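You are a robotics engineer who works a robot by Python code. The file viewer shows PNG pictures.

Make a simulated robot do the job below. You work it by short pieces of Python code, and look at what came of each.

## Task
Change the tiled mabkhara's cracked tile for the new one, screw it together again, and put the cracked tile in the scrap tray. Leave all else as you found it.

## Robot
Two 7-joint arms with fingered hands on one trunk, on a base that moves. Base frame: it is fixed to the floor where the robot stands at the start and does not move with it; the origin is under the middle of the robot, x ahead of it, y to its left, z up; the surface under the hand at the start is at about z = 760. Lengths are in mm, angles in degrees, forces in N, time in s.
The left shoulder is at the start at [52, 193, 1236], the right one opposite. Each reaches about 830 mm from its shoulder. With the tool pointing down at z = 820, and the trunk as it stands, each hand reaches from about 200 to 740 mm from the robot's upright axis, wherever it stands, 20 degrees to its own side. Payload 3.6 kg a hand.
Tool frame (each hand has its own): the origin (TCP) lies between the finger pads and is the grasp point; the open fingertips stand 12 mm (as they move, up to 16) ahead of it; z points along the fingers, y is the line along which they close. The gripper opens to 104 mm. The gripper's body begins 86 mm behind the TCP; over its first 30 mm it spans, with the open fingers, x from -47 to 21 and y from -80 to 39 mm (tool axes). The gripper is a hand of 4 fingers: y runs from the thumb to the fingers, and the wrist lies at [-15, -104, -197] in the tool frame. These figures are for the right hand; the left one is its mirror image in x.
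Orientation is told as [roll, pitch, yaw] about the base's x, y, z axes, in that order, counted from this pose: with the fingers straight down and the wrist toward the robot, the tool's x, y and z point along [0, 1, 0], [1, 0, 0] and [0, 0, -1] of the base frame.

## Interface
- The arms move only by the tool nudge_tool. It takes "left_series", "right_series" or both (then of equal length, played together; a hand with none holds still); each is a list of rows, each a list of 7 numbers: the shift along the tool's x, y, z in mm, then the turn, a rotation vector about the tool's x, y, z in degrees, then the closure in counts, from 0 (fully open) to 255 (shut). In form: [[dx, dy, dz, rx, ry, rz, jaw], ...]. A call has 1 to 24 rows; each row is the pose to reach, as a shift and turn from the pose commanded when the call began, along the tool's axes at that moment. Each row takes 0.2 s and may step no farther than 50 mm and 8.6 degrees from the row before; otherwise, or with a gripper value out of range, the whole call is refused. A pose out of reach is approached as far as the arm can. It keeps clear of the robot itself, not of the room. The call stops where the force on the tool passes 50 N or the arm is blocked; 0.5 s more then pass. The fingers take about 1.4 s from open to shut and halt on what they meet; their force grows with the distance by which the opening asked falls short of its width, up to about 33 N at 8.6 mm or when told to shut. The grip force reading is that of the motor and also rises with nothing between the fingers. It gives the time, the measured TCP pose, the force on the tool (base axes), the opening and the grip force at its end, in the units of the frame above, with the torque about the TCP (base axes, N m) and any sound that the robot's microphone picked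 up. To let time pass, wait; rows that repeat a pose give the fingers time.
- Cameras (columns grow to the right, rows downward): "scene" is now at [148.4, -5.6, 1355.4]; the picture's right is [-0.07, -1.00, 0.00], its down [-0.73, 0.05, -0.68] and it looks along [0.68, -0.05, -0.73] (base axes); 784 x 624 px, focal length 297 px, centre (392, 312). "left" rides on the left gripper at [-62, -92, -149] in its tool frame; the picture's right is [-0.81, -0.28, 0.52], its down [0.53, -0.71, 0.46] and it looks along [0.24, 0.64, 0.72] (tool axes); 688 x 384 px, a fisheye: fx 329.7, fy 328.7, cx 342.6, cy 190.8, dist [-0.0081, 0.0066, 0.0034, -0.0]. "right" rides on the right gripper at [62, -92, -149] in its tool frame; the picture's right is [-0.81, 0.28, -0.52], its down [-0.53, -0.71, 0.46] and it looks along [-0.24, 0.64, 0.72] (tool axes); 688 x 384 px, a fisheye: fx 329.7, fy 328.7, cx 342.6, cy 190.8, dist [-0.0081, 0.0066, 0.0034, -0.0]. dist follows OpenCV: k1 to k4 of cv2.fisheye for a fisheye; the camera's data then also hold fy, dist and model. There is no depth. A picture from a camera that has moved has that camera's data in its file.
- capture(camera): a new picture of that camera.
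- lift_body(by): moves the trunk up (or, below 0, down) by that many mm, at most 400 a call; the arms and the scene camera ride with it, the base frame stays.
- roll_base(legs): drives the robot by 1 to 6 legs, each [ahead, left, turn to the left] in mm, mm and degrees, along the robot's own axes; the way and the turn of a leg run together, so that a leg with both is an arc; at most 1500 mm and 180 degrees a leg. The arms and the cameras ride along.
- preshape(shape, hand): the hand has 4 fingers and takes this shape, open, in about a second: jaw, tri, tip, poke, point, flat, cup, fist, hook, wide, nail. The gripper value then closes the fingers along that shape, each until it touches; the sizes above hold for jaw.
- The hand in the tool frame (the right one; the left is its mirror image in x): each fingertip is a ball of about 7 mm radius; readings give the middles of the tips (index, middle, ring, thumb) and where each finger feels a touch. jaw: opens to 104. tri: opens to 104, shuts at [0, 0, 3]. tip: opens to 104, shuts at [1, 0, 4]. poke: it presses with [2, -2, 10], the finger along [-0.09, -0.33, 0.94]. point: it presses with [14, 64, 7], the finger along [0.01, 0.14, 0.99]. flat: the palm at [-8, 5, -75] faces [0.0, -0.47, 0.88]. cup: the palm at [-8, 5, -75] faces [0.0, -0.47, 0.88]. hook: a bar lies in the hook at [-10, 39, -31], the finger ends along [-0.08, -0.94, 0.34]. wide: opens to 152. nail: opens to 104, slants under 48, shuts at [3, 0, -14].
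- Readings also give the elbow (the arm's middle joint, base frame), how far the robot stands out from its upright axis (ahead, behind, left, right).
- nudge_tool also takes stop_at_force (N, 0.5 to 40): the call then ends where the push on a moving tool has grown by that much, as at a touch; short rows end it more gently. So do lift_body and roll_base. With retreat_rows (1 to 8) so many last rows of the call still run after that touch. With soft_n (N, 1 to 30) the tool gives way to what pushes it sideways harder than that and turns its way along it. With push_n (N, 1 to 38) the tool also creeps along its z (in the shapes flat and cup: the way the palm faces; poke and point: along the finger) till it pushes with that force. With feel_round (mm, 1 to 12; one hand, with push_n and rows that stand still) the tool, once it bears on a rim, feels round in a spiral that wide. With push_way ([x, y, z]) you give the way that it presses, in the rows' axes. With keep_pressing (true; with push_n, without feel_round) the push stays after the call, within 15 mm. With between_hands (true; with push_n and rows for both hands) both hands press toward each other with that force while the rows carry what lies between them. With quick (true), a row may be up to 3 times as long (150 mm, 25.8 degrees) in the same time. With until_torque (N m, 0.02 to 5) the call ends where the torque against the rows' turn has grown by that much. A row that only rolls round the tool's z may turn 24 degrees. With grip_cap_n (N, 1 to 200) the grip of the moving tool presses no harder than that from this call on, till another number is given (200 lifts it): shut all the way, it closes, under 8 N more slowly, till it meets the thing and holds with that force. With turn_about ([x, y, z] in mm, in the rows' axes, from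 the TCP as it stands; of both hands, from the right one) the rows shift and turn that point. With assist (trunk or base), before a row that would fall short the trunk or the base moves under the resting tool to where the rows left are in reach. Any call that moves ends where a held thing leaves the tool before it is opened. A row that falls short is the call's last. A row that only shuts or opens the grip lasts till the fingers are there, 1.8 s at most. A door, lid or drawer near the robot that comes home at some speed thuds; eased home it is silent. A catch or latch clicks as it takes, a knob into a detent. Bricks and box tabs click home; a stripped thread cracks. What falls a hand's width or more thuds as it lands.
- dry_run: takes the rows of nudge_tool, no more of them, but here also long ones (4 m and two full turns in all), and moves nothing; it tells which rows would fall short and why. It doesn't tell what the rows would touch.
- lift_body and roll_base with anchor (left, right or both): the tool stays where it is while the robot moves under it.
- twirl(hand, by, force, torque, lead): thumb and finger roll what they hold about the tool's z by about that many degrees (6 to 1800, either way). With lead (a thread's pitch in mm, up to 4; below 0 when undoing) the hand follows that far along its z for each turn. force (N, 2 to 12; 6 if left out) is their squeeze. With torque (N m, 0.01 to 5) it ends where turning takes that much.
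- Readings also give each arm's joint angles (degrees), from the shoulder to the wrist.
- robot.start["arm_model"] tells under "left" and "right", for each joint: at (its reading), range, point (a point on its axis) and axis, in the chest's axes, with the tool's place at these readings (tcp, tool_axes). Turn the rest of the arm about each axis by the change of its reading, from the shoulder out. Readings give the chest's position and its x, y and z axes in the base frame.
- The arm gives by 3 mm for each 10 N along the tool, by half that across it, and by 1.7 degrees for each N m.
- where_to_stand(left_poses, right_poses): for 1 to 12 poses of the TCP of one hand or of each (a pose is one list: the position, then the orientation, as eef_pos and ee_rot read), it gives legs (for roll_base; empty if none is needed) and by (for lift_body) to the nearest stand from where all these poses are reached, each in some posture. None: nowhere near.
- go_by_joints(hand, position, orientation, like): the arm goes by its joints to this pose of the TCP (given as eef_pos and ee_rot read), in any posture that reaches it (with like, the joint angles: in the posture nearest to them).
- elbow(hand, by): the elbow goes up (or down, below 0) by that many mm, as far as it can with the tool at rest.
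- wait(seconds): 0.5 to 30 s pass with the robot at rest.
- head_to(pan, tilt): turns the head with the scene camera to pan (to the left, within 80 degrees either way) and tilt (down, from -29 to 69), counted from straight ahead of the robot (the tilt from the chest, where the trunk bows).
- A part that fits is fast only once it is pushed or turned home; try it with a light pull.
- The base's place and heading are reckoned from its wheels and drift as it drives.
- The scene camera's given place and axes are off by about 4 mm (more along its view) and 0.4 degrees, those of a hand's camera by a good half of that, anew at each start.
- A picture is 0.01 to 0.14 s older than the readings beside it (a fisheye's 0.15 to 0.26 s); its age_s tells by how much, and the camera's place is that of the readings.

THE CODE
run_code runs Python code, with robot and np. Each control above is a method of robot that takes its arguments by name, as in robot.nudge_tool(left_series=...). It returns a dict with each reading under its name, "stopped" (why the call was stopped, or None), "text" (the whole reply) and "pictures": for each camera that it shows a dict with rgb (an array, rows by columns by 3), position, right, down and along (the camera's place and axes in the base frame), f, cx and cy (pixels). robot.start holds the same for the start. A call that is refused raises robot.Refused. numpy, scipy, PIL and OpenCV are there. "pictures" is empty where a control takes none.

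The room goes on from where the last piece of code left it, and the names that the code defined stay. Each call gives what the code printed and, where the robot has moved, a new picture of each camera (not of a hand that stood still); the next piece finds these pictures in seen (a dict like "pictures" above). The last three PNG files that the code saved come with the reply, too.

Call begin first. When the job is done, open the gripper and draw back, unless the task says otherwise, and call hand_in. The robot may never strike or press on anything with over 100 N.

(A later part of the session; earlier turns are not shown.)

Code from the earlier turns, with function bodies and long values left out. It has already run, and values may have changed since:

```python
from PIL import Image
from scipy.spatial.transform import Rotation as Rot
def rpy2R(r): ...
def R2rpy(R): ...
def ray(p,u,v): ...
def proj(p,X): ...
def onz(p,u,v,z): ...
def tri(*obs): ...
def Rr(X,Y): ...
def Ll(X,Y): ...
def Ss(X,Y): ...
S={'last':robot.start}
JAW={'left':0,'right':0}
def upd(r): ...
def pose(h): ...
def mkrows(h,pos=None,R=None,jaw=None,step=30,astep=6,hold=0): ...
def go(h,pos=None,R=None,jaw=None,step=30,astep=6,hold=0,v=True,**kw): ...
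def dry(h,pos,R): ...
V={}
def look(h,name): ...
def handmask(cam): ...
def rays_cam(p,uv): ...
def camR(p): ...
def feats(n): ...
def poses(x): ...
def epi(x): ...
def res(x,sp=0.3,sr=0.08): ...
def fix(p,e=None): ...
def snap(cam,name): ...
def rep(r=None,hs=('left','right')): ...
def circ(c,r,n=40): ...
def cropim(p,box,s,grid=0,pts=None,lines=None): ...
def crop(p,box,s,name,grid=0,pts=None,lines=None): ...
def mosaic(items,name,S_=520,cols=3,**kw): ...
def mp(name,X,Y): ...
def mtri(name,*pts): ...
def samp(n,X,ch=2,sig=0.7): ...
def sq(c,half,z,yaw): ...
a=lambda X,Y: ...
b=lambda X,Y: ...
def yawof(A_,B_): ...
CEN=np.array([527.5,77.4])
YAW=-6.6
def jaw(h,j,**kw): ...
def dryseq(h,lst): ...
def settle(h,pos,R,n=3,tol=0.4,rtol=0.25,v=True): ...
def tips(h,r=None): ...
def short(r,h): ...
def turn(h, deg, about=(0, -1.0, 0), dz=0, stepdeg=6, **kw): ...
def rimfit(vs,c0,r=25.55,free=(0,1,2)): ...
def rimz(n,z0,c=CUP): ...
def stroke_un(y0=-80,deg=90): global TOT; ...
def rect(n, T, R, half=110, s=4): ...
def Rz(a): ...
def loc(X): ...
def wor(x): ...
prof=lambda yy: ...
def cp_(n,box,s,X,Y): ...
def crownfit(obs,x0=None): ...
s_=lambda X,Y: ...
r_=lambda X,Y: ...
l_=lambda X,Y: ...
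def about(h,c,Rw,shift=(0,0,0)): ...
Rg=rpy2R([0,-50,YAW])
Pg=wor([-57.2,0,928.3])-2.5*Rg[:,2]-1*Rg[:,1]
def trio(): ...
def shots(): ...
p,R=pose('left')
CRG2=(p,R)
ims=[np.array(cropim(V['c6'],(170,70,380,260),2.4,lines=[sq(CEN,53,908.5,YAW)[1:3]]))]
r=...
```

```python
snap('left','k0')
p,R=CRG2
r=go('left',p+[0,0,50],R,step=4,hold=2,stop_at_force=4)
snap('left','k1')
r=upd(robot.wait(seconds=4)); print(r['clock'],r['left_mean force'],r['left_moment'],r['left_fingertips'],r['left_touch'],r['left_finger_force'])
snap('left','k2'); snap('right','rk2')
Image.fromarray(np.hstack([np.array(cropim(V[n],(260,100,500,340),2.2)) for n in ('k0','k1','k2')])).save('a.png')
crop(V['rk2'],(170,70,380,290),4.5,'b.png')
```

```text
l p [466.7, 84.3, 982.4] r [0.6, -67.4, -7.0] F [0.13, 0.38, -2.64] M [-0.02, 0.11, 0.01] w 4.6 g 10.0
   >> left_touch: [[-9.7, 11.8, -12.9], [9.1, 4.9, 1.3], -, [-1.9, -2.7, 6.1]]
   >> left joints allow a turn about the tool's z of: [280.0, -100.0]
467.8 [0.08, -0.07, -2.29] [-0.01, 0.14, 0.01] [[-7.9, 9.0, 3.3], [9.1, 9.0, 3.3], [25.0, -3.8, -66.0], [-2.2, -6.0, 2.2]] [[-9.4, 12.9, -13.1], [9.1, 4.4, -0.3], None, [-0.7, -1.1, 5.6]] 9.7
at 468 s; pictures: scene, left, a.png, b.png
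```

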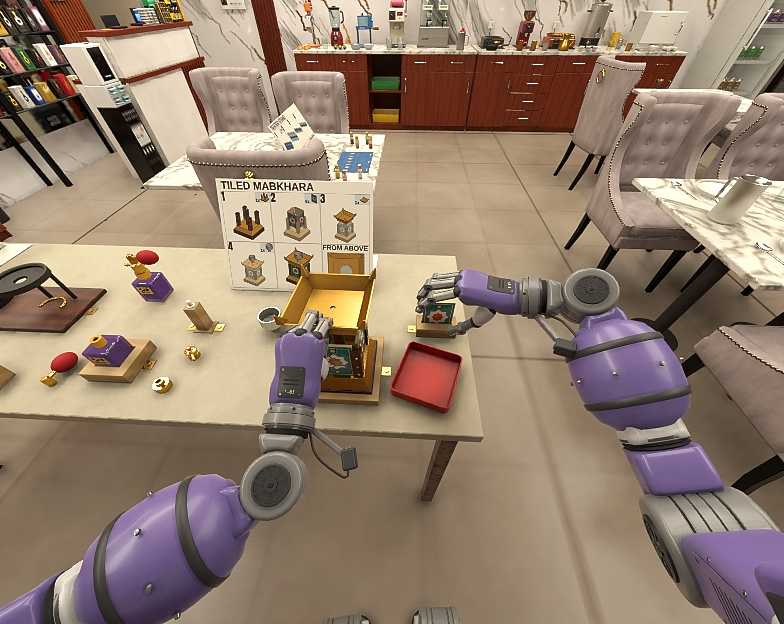

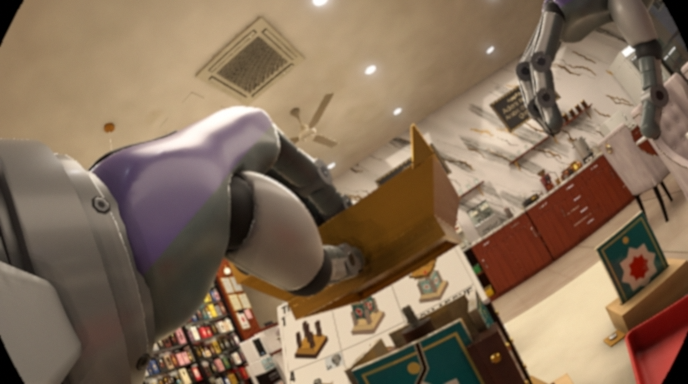

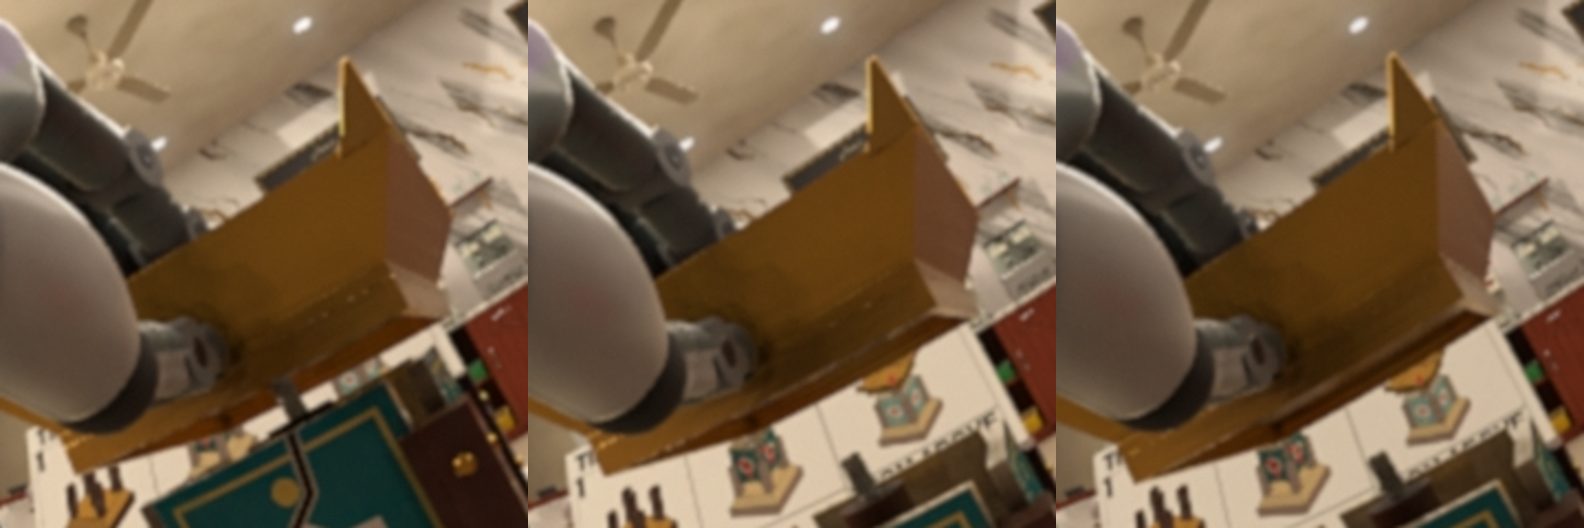

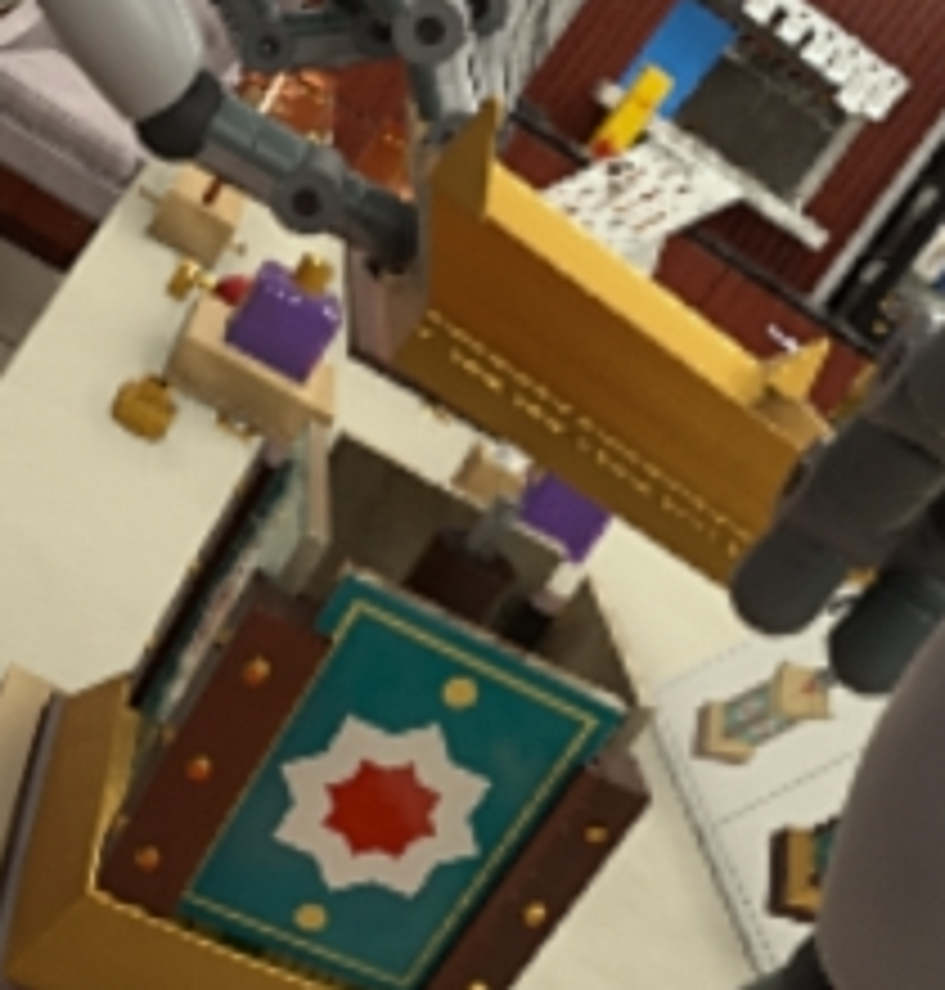

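```python
def ease(h,pos,R=None,n=20,hold=1,v=True,**kw):
    p0,Rc=pose(h); R=Rc if R is None else np.array(R,float); R=rpy2R(R) if R.shape==(3,) else R
    d=Rc.T@(np.array(pos)-p0); rv=Rot.from_matrix(Rc.T@R).as_rotvec(degrees=True)
    s=(1-np.cos(np.pi*np.arange(1,n+1)/n))/2
    rows=[list(map(float,np.r_[d*t,rv*t]))+[JAW[h]] for t in s]; rows+=[rows[-1]]*hold
    r=upd(robot.nudge_tool(**{h+'_series':rows},**kw))
    if v: rep(r,h)
    return r
r=ease('left',[462,305,985],n=20)
if not r['stopped'] and r['left_gripper_width']>2.5:
    r=ease('left',[462,305,826],n=16,hold=2)
snap('left','k3'); print(r['left_fingertips'],r['left_joint angles'])
```

```text
l p [463.3, 305.2, 984.5] r [0.5, -67.4, -6.9] F [-0.2, -0.4, -2.9] M [0.01, 0.13, -0.02] w 5.3 g 9.9
   >> left_touch: [[-10.4, 13.2, -12.4], [10.0, 5.1, 1.2], -, [-0.1, -3.1, 6.1]]
   >> left joints allow a turn about the tool's z of: [260.0, -180.0]
l p [462.1, 304.3, 827.6] r [0.5, -67.4, -6.9] F [0.22, -0.7, -2.89] M [0.04, 0.16, -0.01] w 5.2 g 10.0
   >> left_touch: [[-9.9, 13.5, -13.0], [10.0, 5.4, 0.7], -, [-1.7, -2.9, 5.9]]
   >> left joints allow a turn about the tool's z of: [190.0, -260.0]
[[-8.6, 9.2, 2.7], [9.0, 9.3, 4.6], [25.0, -3.8, -66.0], [0.6, -5.5, 2.3]] [24.6, 52.8, -57.4, 80.7, -107.5, -65.8, 160.0]
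at 476 s; pictures: scene, left
```

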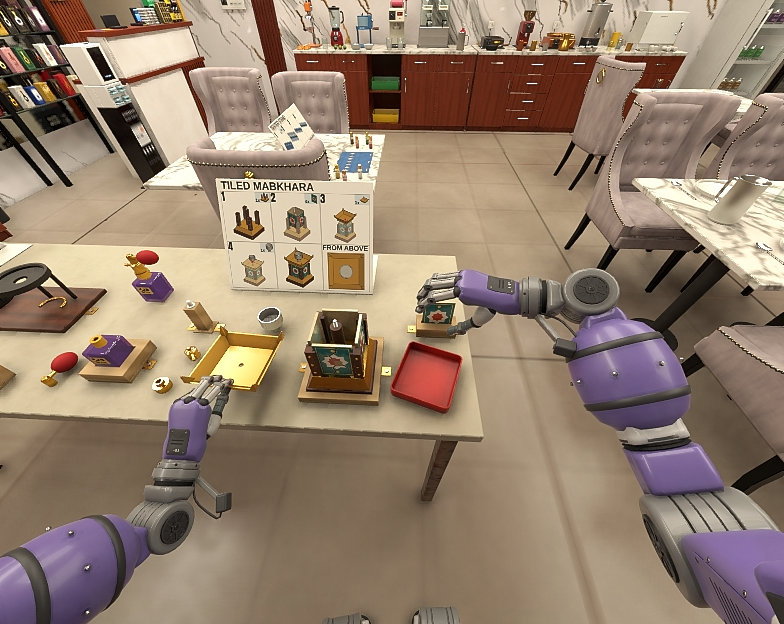

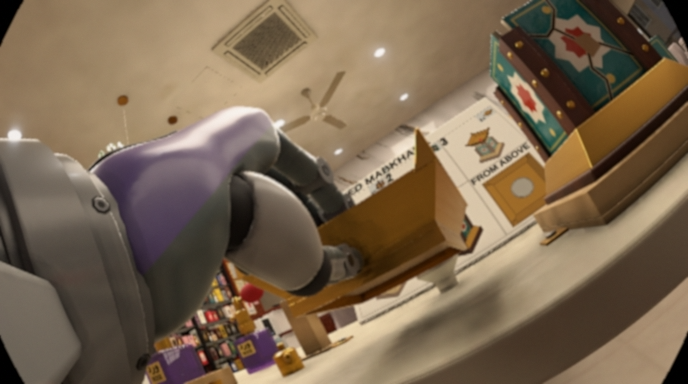

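```python
r=ease('left',[462,305,812],[0.3,-57,-6.8],n=10,hold=1)
r=go('left',[462,305,790],[0.3,-55,-6.8],step=2,hold=2,stop_at_force=4)
p,R=pose('left')
r=go('left',p+[0,0,-12],R,step=0.8,stop_at_force=2.2)
r=upd(robot.wait(seconds=0.8)); rep(r,'left')
snap('scene','se'); snap('left','le'); crop(V['se'],(150,290,320,420),6,'a.png'); crop(V['le'],(220,100,560,384),3,'b.png')
```

```text
l p [462.8, 303.8, 810.8] r [0.1, -57.0, -6.5] F [-0.6, -0.1, -1.8] M [0.01, 0.06, -0.01] w 5.2 g 10.1
   >> left_touch: [[-9.9, 13.0, -11.9], [9.8, 4.5, 1.2], -, [0.2, -0.6, 4.9]]
   >> left joints allow a turn about the tool's z of: [130.0, -250.0]
l p [461.7, 306.3, 789.4] r [0.3, -55.4, -6.7] F [-0.32, -0.51, -1.16] M [-0.01, 0.01, -0.01] w 5.7 g 10.1
   >> left_touch: [[-7.4, 3.6, 1.2], [8.7, 3.9, 0.9], -, [0.0, 0.7, 2.4]]
   >> left joints allow a turn about the tool's z of: [130.0, -260.0]
l p [460.3, 305.0, 780.6] r [0.2, -55.4, -6.6] F [1.2, 0.0, -0.3] M [0.0, 0.0, 0.02] w 3.9 g 10.1
   >> left_touch: [[-9.3, 3.1, 2.4], [8.0, 3.4, 2.3], -, [-1.8, 0.9, 2.7]]
   >> left joints allow a turn about the tool's z of: [130.0, -270.0]
   >> stopped in row 14 (left hand): the force on the tool changed by as much as was asked; the commanded pose now lies on the row's line, as far along as the tool got
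l p [460.4, 305.0, 780.6] r [0.2, -55.4, -6.6] F [0.15, 0.27, 0.59] M [-0.02, -0.03, 0.03] w 3.9 g 10.0
   >> left_touch: [[-8.5, 3.1, 2.0], [7.8, 3.9, 1.7], -, [-0.8, 0.5, 3.2]]
at 485 s; pictures: scene, left, a.png, b.png
```

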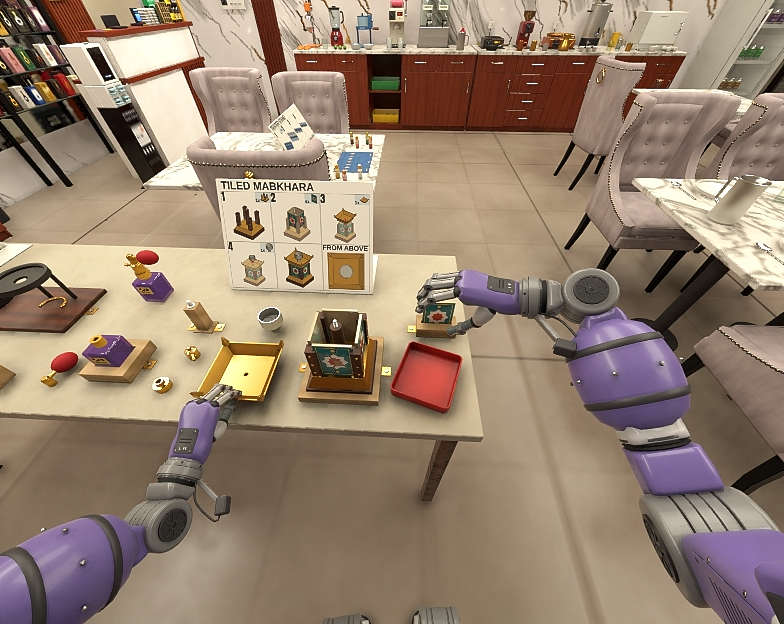

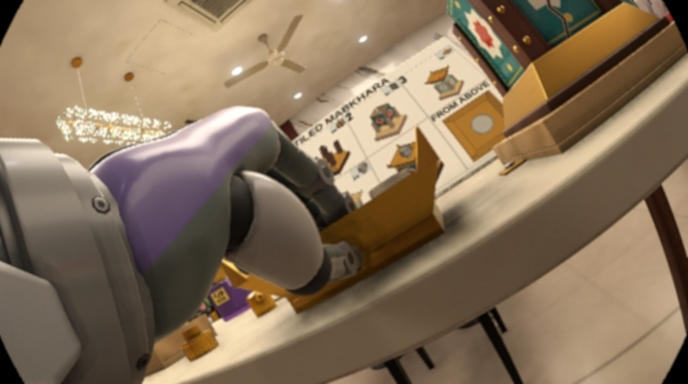

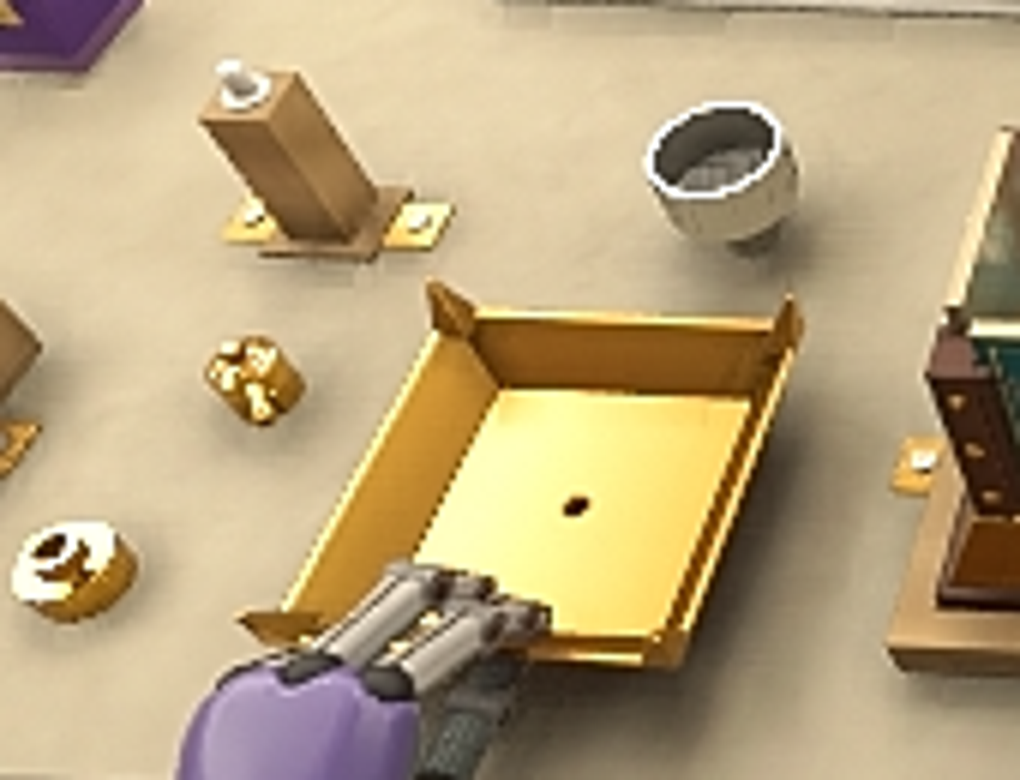

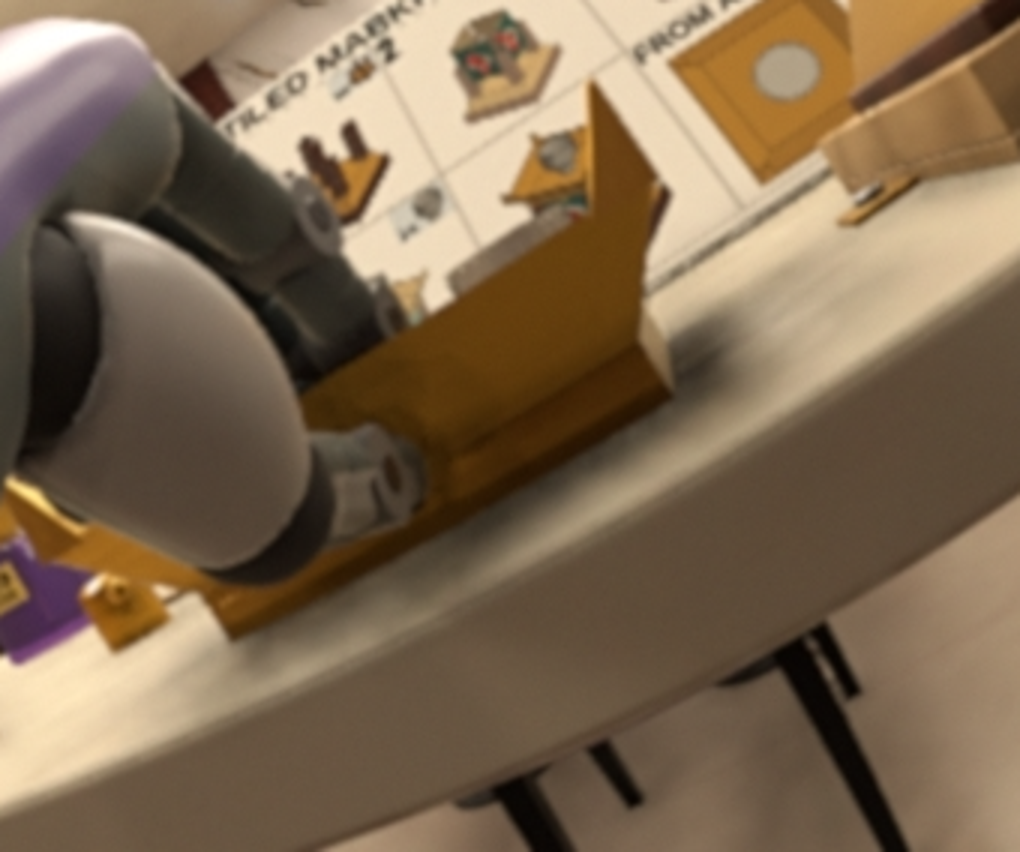

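```python
CRT=pose('left')
go('right',[480,-130,985],[0,-15,30],step=25)
go('right',[480,-60,975],[0,0,0],step=25,hold=1); look('right','m0')
r=upd(robot.preshape(shape='tri',hand='right')); JAW['right']=0
go('right',[520,-10,975],[0,0,0],step=20,hold=2,jaw=170); look('right','m1')
go('right',[470,40,975],[0,-5,0],step=20,hold=2); look('right','m2')
go('right',[560,30,985],[0,10,10],step=20,hold=2); look('right','m3')
print(S['last']['right_fingertips'],S['last']['right_joint angles'])
mosaic([(n,[527,77,890],95) for n in ['m0','m1','m2','m3']],'a.png',S_=760,cols=2)
```

```text
r p [479.8, -131.0, 985.6] r [-0.2, -14.8, 29.8] F [-0.6, 0.6, -0.6] M [0.01, -0.02, -0.02] w 58.7 g 0.1
   >> left_touch: [[-9.5, 2.6, 2.0], [8.0, 3.9, 2.6], -, [-0.3, 0.5, 1.9]]
   >> right joints allow a turn about the tool's z of: [100.0, -210.0]
r p [479.4, -61.0, 975.4] r [0.0, -0.1, 0.1] F [-0.1, -0.1, 0.0] M [-0.02, -0.04, -0.03] w 58.7 g 0.0
   >> left_touch: [[-9.2, 3.3, 1.4], [8.6, 4.6, 1.8], -, [-1.0, 0.8, 2.6]]
   >> right joints allow a turn about the tool's z of: [40.0, -230.0]
r p [522.7, -10.7, 973.7] r [0.1, -0.1, 0.2] F [0.12, 0.49, -0.28] M [0.0, 0.01, 0.01] w 32.2 g 0.1
   >> left_touch: [[-9.3, 3.5, 1.7], [9.0, 4.2, 1.8], -, [-1.1, 1.4, 2.9]]
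   >> right joints allow a turn about the tool's z of: [20.0, -160.0]
r p [468.6, 41.5, 976.0] r [-0.3, -4.9, -0.4] F [-0.02, 0.09, -0.21] M [0.0, 0.01, 0.0] w 34.9 g 0.1
   >> left_touch: [[-8.5, 2.5, 1.7], [8.7, 3.8, 2.0], -, [-1.0, 1.2, 3.2]]
   >> right joints allow a turn about the tool's z of: [10.0, -240.0]
r p [559.3, 31.2, 983.9] r [0.2, 10.0, 10.0] F [0.15, 0.33, -0.3] M [0.0, 0.0, 0.03] w 34.9 g 0.1
   >> left_touch: [[-9.3, 3.8, 1.9], [8.7, 3.7, 1.9], -, [-1.1, 1.3, 3.0]]
   >> right joints allow a turn about the tool's z of: [80.0, -90.0]
[[8.2, 24.0, 3.4], [-8.9, 24.3, 4.4], [-24.6, -7.0, -55.3], [0.0, -24.6, 2.8]] [82.2, 8.9, -54.9, 84.0, 35.4, -93.7, 44.1]
at 496 s; pictures: scene, right, a.png
```

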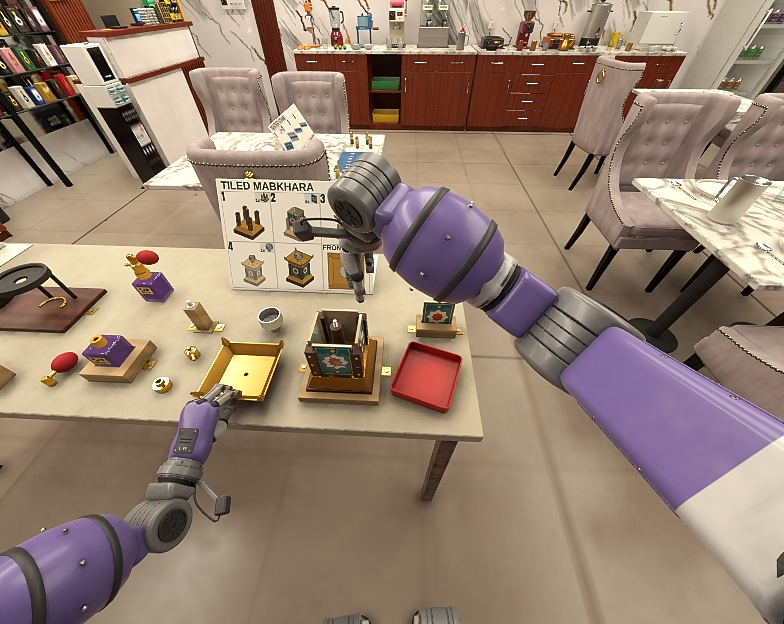

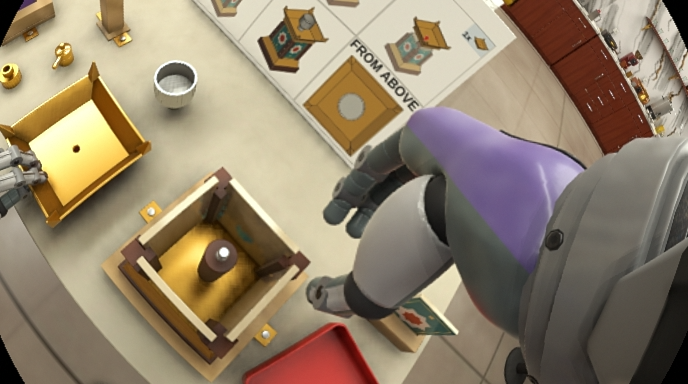

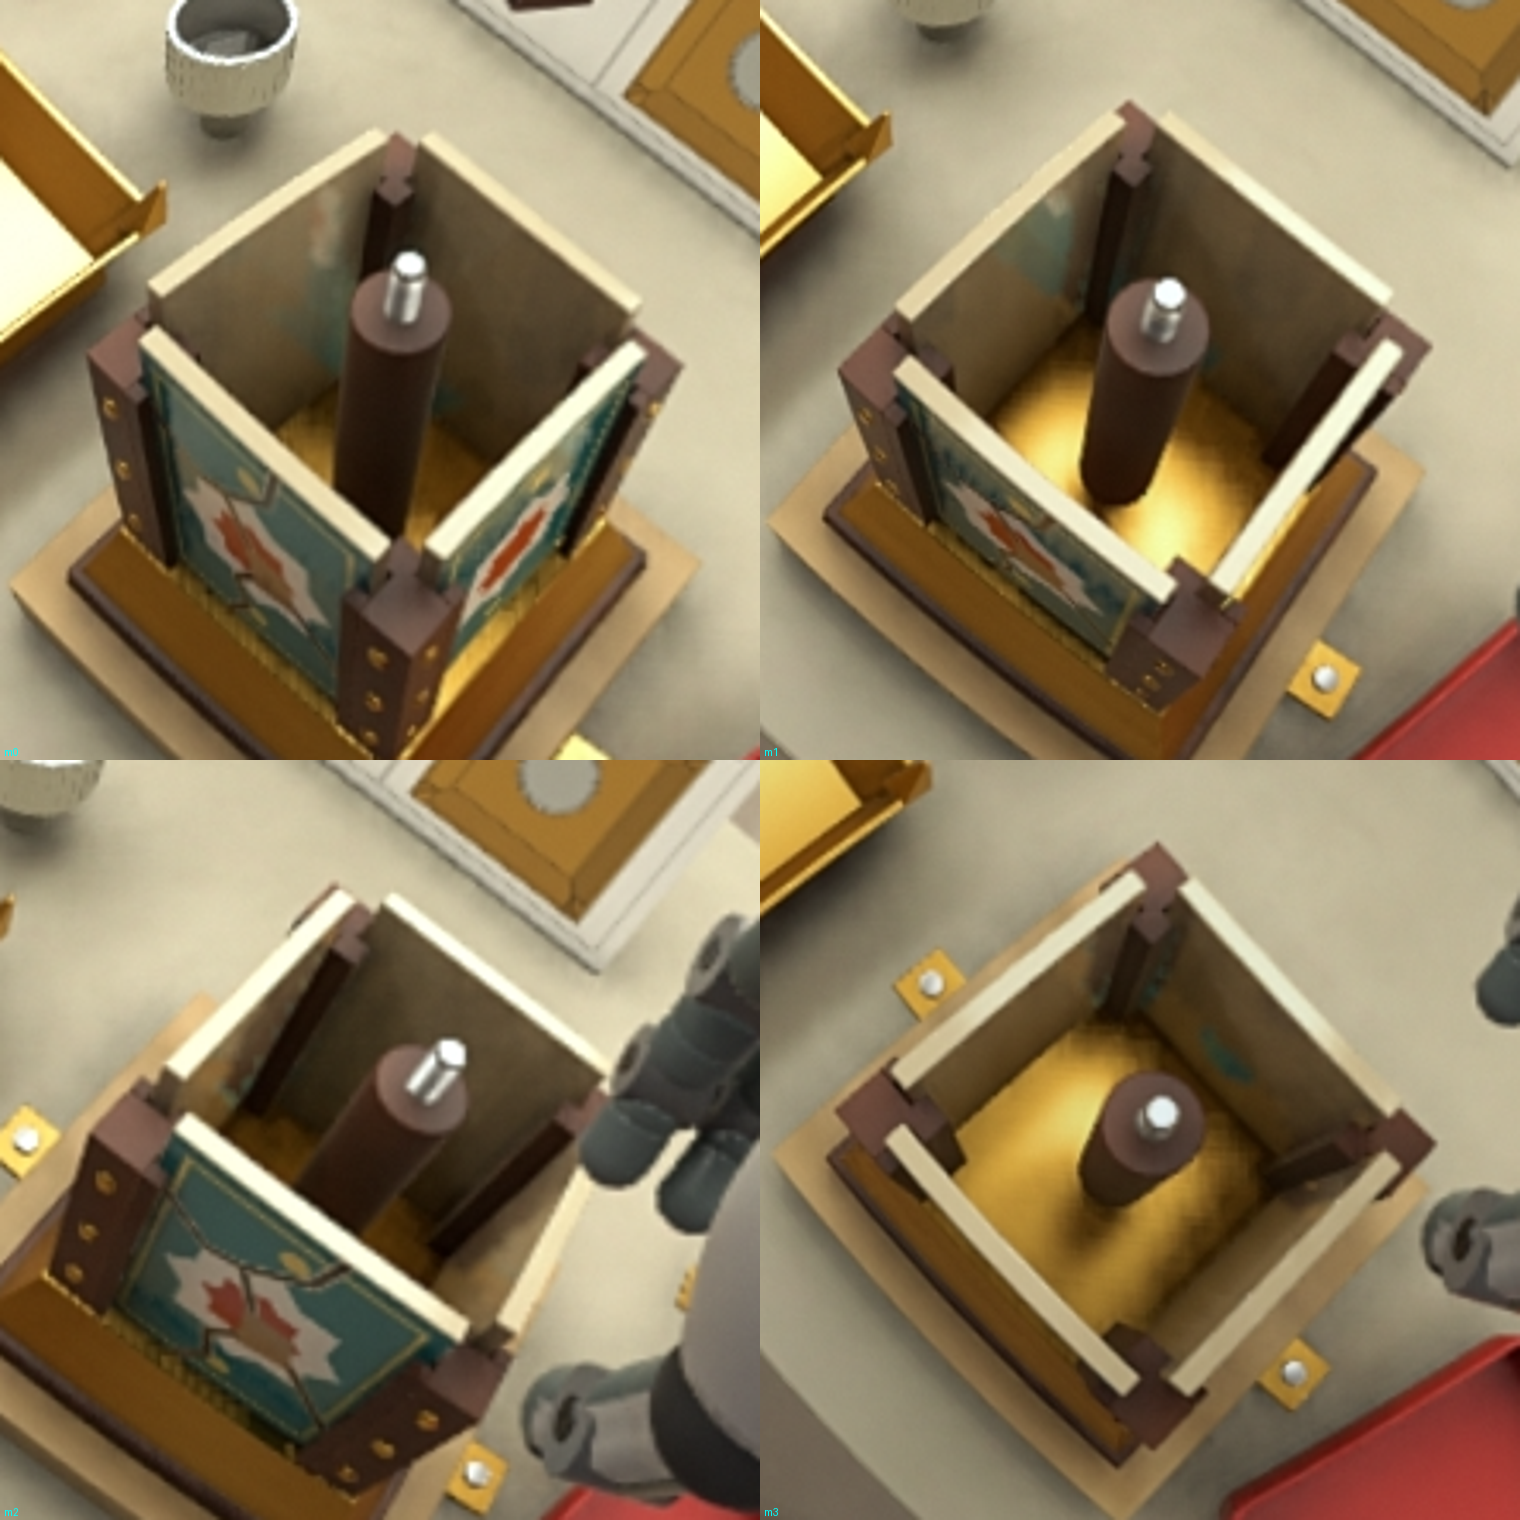

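```python
for n,q in {'outL':((140,342),(893,373),(174,1129),(886,1138)),'inL':((155,328),(910,356),(188,1115),(902,1125)),'outR':((375,561),(1160,601),(457,1342),(1126,1395)),'inR':((391,543),(1177,583),(469,1324),(1140,1380)),
 'stud':((409,264),(1170,295),(451,1053),(1162,1112)),'postNL':((87,355),(838,369),(90,1130),(836,1110)),'postNR':((414,651),(1195,680),(477,1414),(1152,1449)),
 'farL out':((433,131),(1170,111),(394,893),(1191,879)),'Rtile near in':((424,545),(1210,582),(499,1321),(1169,1377)),'Ltile near in':((162,298),(912,317),(181,1078),(906,1089))}.items():
    X,e=mtri('a.png',*q); print(n,X,e,loc(X).round(1))
go('right',[590,-120,985],[0,0,0],step=30); 
go('right',[600,-215,920],[0,0,0],step=25,hold=2); look('right','n0')
go('right',[660,-215,930],[0,0,10],step=25,hold=2); look('right','n1')
go('right',[560,-200,900],[0,-20,-10],step=25,hold=2); look('right','n2')
mosaic([(n,[628,-148,820],85) for n in ['n0','n1','n2','r3']],'a.png',S_=760,cols=2)
```

```text
outL [485.4 120.  913.3] [1.6, 0.7, 0.6, 1.2] [-46.7  37.5 913.3]
inL [490.  119.1 914. ] [1.2, 1.0, 0.9, 1.2] [-42.   37.1 914. ]
outR [476.7  46.4 913.3] [1.5, 1.1, 0.8, 1.0] [-46.9 -36.6 913.3]
inR [481.4  45.6 914.3] [1.4, 0.8, 0.9, 1.1] [-42.1 -36.9 914.3]
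stud [527.9  77.5 932.4] [1.3, 0.6, 0.7, 1.1] [4.000e-01 1.000e-01 9.324e+02]
postNL [482.  136.2 898.8] [1.3, 0.9, 0.5, 1.2] [-52.   53.2 898.8]
postNR [469.6  32.1 900.2] [2.5, 1.0, 0.8, 1.1] [-52.3 -51.7 900.2]
farL out [578.9 108.3 915.8] [1.6, 1.1, 0.8, 1.6] [ 47.5  36.6 915.8]
Rtile near in [485.7  40.1 913.8] [1.3, 0.5, 0.5, 1.4] [-37.2 -41.9 913.8]
Ltile near in [497.  124.2 913.7] [1.5, 1.4, 1.0, 1.6] [-35.7  43.  913.7]
r p [591.3, -120.5, 986.5] r [-0.3, 0.3, 0.2] F [0.3, 0.0, -0.6] M [0.0, 0.06, 0.0] w 34.9 g 0.1
   >> left_touch: [[-9.5, 2.8, 1.9], [8.6, 4.0, 2.2], -, [-0.5, 0.2, 2.5]]
   >> right joints allow a turn about the tool's z of: [110.0, -110.0]
r p [599.3, -216.0, 918.6] r [0.1, -0.2, -0.2] F [0.24, -0.34, -0.56] M [-0.01, -0.03, 0.02] w 34.9 g 0.1
   >> left_touch: [[-8.8, 4.2, 1.8], [9.4, 3.2, 2.1], -, [-0.5, 1.3, 2.5]]
   >> right joints allow a turn about the tool's z of: [110.0, -90.0]
r p [660.3, -214.6, 930.0] r [0.1, 0.1, 10.0] F [0.2, -0.14, 0.16] M [0.06, 0.0, -0.01] w 34.9 g 0.0
   >> left_touch: [[-8.5, 4.2, 2.9], [8.6, 4.4, 1.6], -, [-1.0, 1.0, 3.0]]
   >> right joints allow a turn about the tool's z of: [90.0, -50.0]
r p [560.8, -199.7, 900.1] r [-0.1, -20.2, -9.8] F [-0.49, -0.31, 0.81] M [0.02, -0.01, -0.01] w 34.9 g 0.0
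   >> left_touch: [[-8.0, 4.5, 2.3], [7.6, 4.2, 2.3], -, [-1.2, 0.7, 2.5]]
   >> right joints allow a turn about the tool's z of: [190.0, -240.0]
at 504 s; pictures: scene, right, a.png
```

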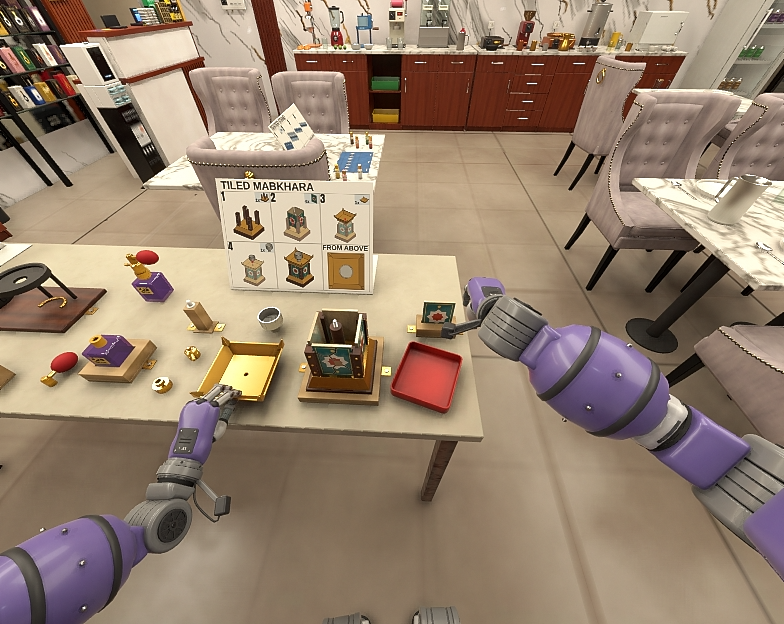

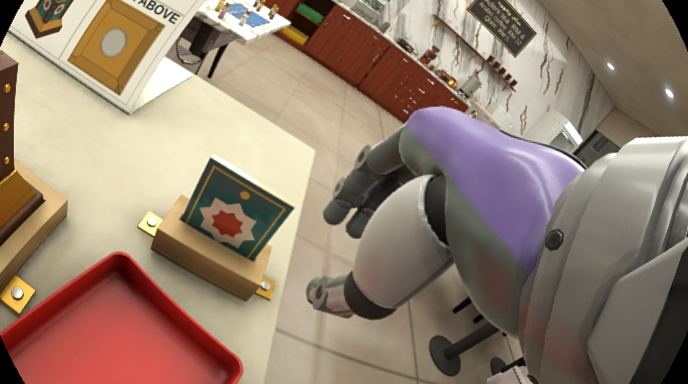

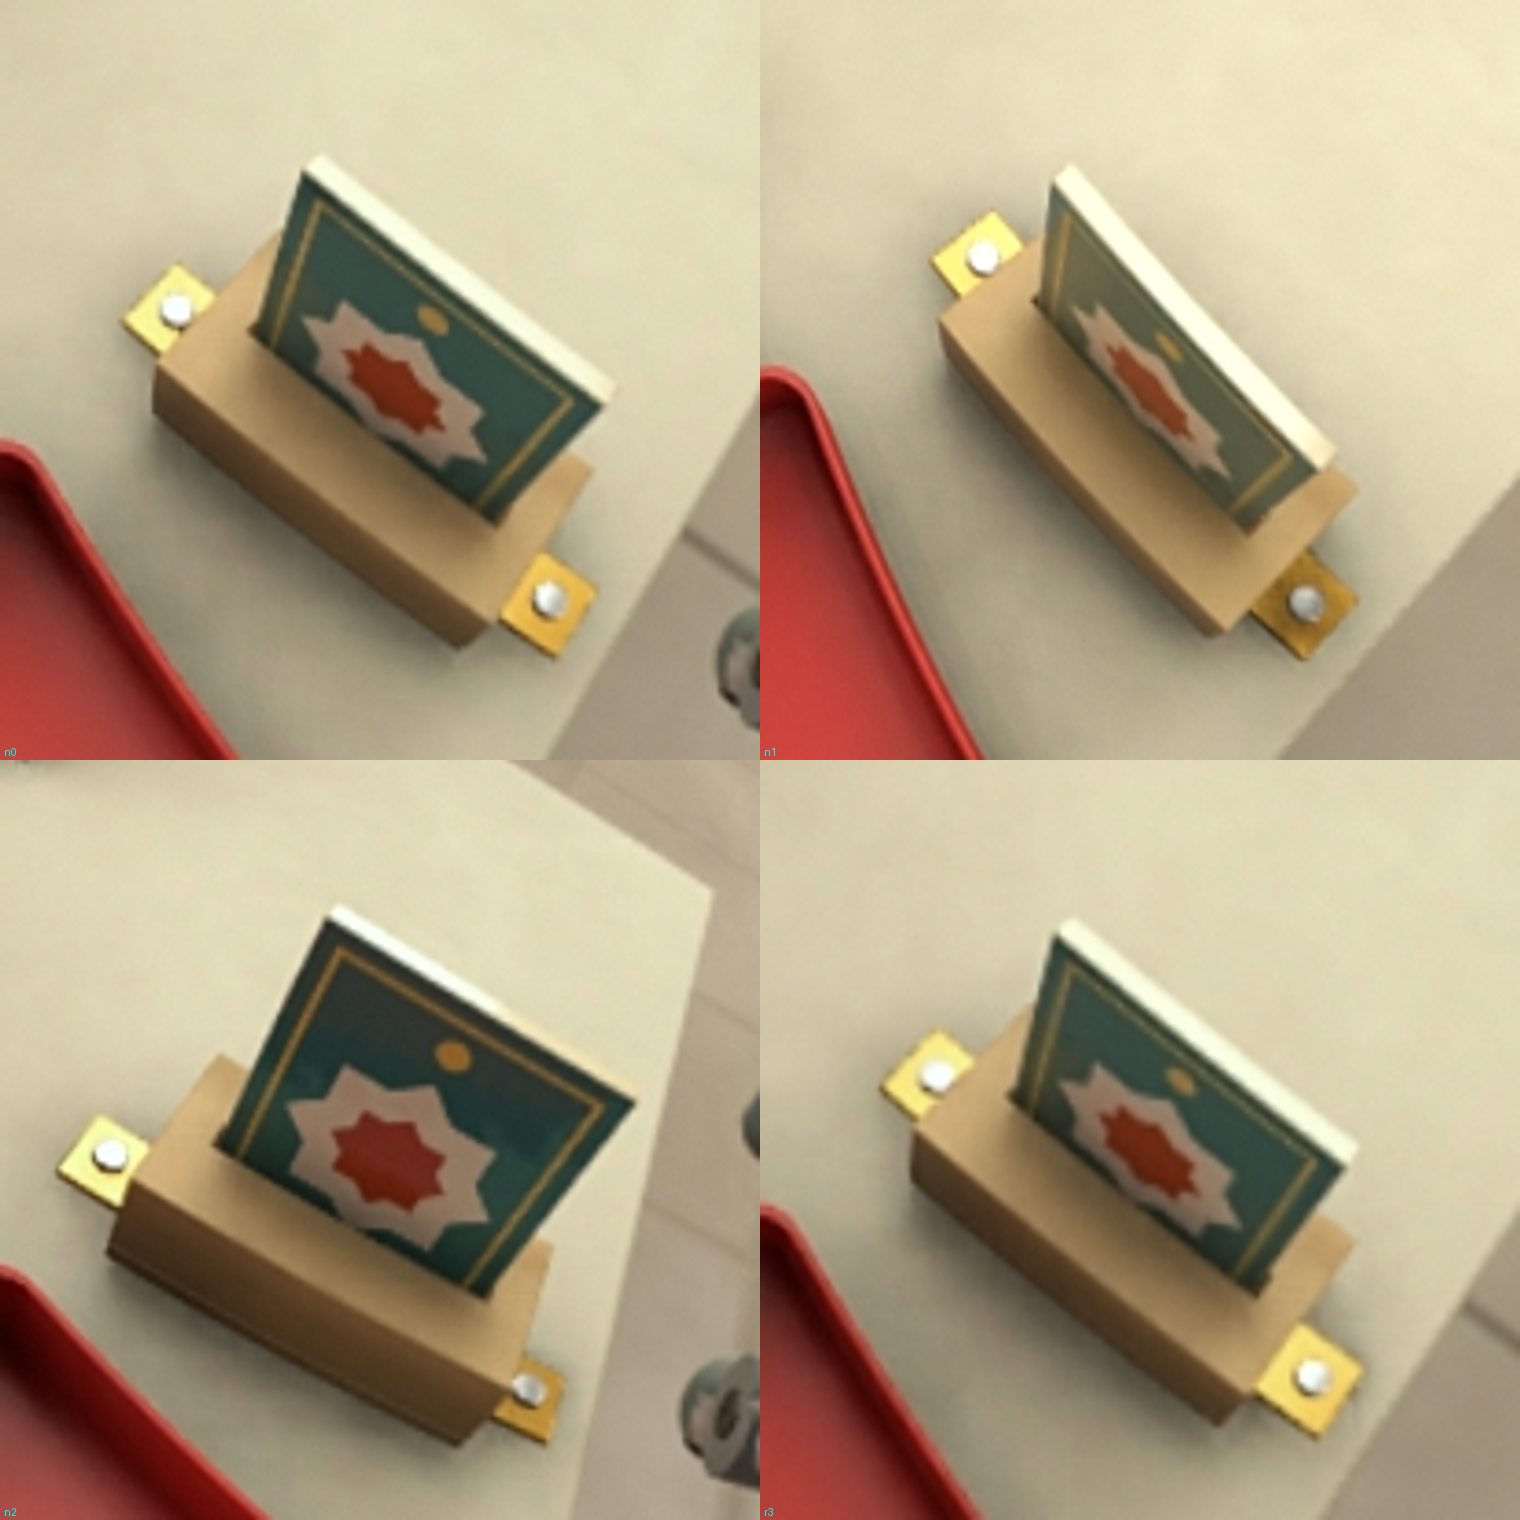

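```python
NT={}
for n,q in {'outL':((303,169),(1053,181),(327,916),(1057,935)),'inL':((321,153),(1072,163),(340,902),(1073,917)),'outR':((606,406),(1320,472),(637,1103),(1345,1168)),'inR':((618,387),(1339,455),(1360,1147)),
 'dot':((432,320),(1169,347),(453,1056),(1181,1081)),'ctr':((394,387),(1150,393),(388,1160),(1148,1157)),'standNL':((158,363),(938,320),(130,1180),(914,1130)),'standNR':((488,626),(1224,632),(510,1388),(1252,1397)),'scrL':((176,311),(983,257),(110,1156),(936,1075)),'scrR':((549,599),(1305,603),(529,1390),(1313,1377))}.items():
    X,e=mtri('a.png',*q); NT[n]=X; print(n,X,e,loc(X).round(1))
d=NT['outL']-NT['outR']; print(np.linalg.norm(d),np.degrees(np.arctan2(d[1],d[0]))-90); d=NT['scrL']-NT['scrR']; print(np.degrees(np.arctan2(d[1],d[0]))-90)
mosaic([(n,[495,-110,775],125) for n in ['r4','r5','r11','r10']],'a.png',S_=600,cols=2)
```

```text
outL [ 633.3 -114.5  865. ] [1.1, 0.4, 0.7, 0.4] [ 127.2 -178.5  865. ]
inL [ 637.9 -115.3  866.3] [1.0, 0.6, 0.9, 0.5] [ 131.8 -178.7  866.3]
outR [ 624.6 -187.2  865. ] [1.3, 0.4, 0.8, 0.8] [ 126.9 -251.7  865. ]
inR [ 627.4 -187.1  870.3] [0.4, 0.3, 0.6] [ 129.6 -251.3  870.3]
dot [ 628.7 -150.6  851.6] [1.0, 0.4, 0.8, 0.6] [ 126.7 -214.9  851.6]
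ctr [ 628.5 -150.6  816.5] [1.5, 0.3, 0.5, 0.9] [ 126.5 -214.9  816.5]
standNL [612.9 -99.  790.9] [1.6, 0.7, 0.9, 0.6] [ 105.1 -165.4  790.9]
standNR [ 600.8 -196.9  792.3] [0.5, 0.7, 0.3, 0.8] [ 104.3 -264.1  792.3]
scrL [639.1 -89.3 764.3] [1.0, 0.6, 1.1, 0.8] [ 130.  -152.8  764.3]
scrR [ 624.4 -211.8  765. ] [1.1, 0.6, 1.2, 0.5] [ 129.5 -276.1  765. ]
73.21871345496312 -6.824126490036974
-6.842773412630962
at 504 s; pictures: a.png
```

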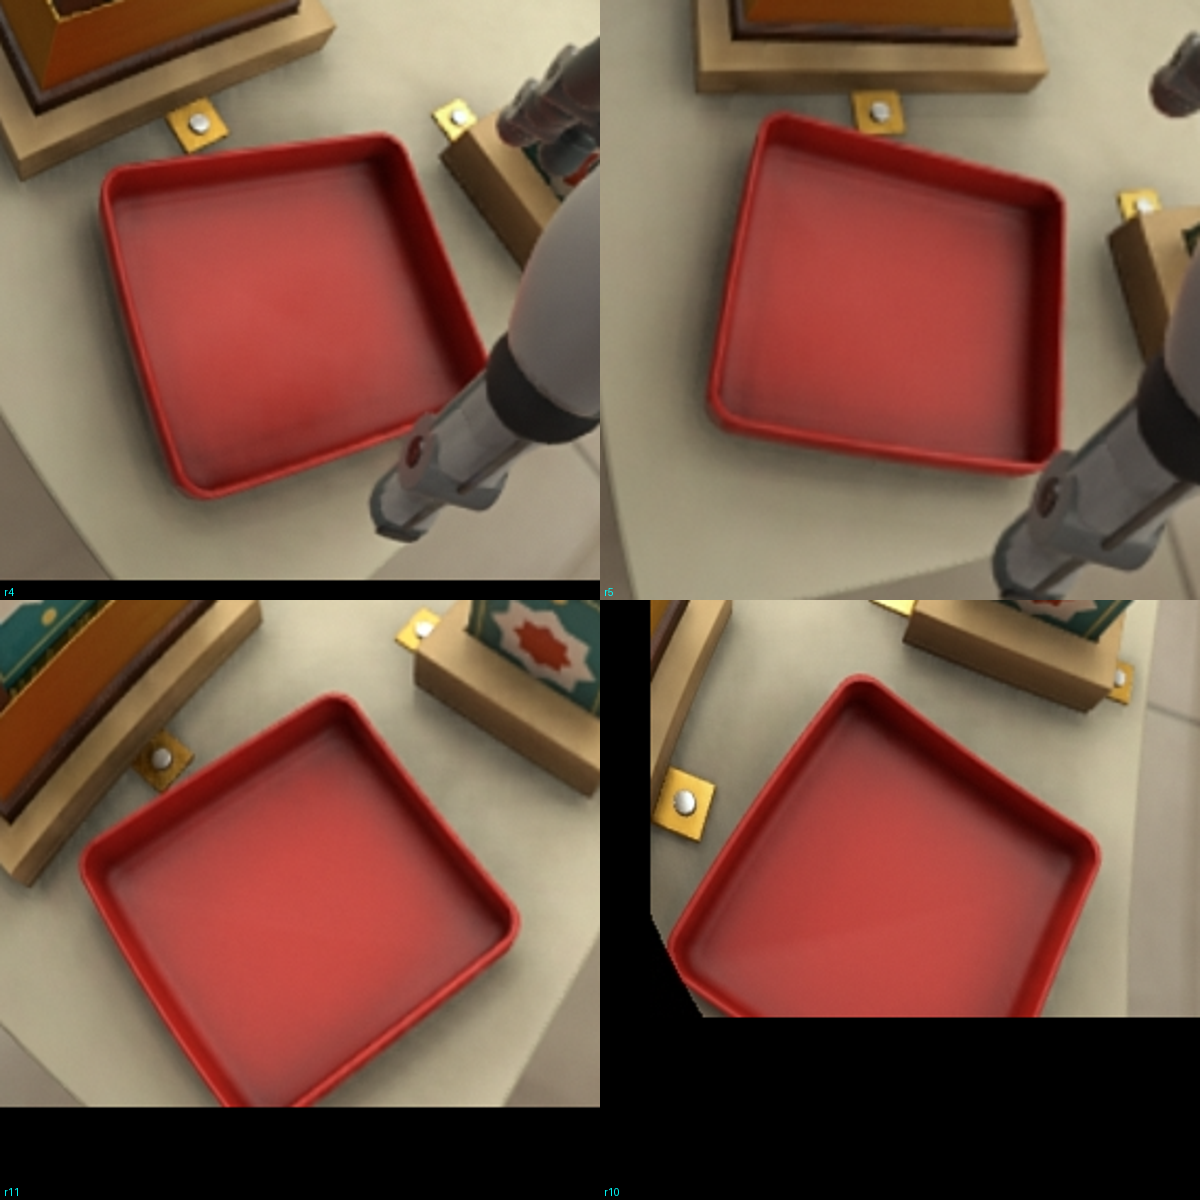

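```python
TR={}
for n,q in {'NL':((110,172),(775,116),(84,865),(672,945)),'FL':((398,137),(1060,192),(337,696),(860,677)),'FR':((1055,468),(516,922),(1097,853)),'NR':((192,493),(715,420))}.items():
    TR[n],e=mtri('a.png',*q); print(n,TR[n],e)
print(np.mean(list(TR.values()),0),np.linalg.norm(TR['FL']-TR['NL']),np.linalg.norm(TR['FL']-TR['FR']),np.degrees(np.arctan2(*(TR['FL']-TR['NL'])[[1,0]])))
r=upd(robot.nudge_tool(left_series=[[0,0,0,1.5*(i+1),0,0,255] for i in range(6)]+[[0,0,0,9,0,0,255]]*2,turn_about=[0,2,2],stop_at_force=4)); short(r,'left')
CRT2=pose('left')
r=upd(robot.nudge_tool(left_series=[[0,0,0,0,0,0,j] for j in (245,235,228,220,215,215)])); JAW['left']=215; short(r,'left')
p,R=pose('left'); u=Rz(YAW)@np.array([-0.6,0,0.8])
go('left',p+50*u,R,step=6,stop_at_force=3)
Rt=rpy2R([0,0,-6.7]); Pt=wor([-45.5,0,907.5])
dryseq('right',[([520,-100,985],Rt),(Pt+[0,0,60],Rt),(Pt,Rt),(Pt+[0,0,50],Rt),(Pt+[0,0,90],Rt),(Pt+[0,0,105],Rt),(Pt+[0,0,125],Rt)])
```

```text
NL [459.8 -25.2 787.2] [1.5, 0.2, 3.6, 2.7]
FL [574.7 -81.6 793.4] [0.5, 0.4, 0.5, 0.7]
FR [ 525.4 -191.2  788.2] [2.6, 1.8, 2.1]
NR [ 408.2 -136.1  767.6] [0.4, 0.4]
[ 492.025 -108.525  784.1  ] 128.14604949041546 120.29002452406435 -26.14464943804119
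505.8 p [460.3, 305.6, 782.3] r [0.5, -46.0, -6.9] F [-0.6, -0.36, 0.17] M [-0.01, -0.03, -0.02] w 2.1 g 9.7  ["left joints allow a turn about the tool's z of: [110.0, -320.0]"]
508.0 p [460.3, 305.6, 782.3] r [0.5, -46.1, -7.0] F [-0.17, 0.1, -0.03] M [-0.02, -0.03, 0.0] w 17.7 g 0.1  ["left joints allow a turn about the tool's z of: [110.0, -320.0]"]
l p [430.8, 308.2, 821.7] r [0.6, -46.0, -6.9] F [-0.2, -0.9, -0.5] M [-0.02, 0.01, 0.01] w 17.9 g 0.1
   >> left joints allow a turn about the tool's z of: [80.0, -210.0]
every row is in reach
right fingertips at the last pose, as now bent (base frame): [[507.0, 88.0, 1030.0], [505.0, 71.0, 1030.0], [472.0, 58.0, 1089.0], [457.0, 86.0, 1031.0]]
at 510 s; pictures: scene, left
```

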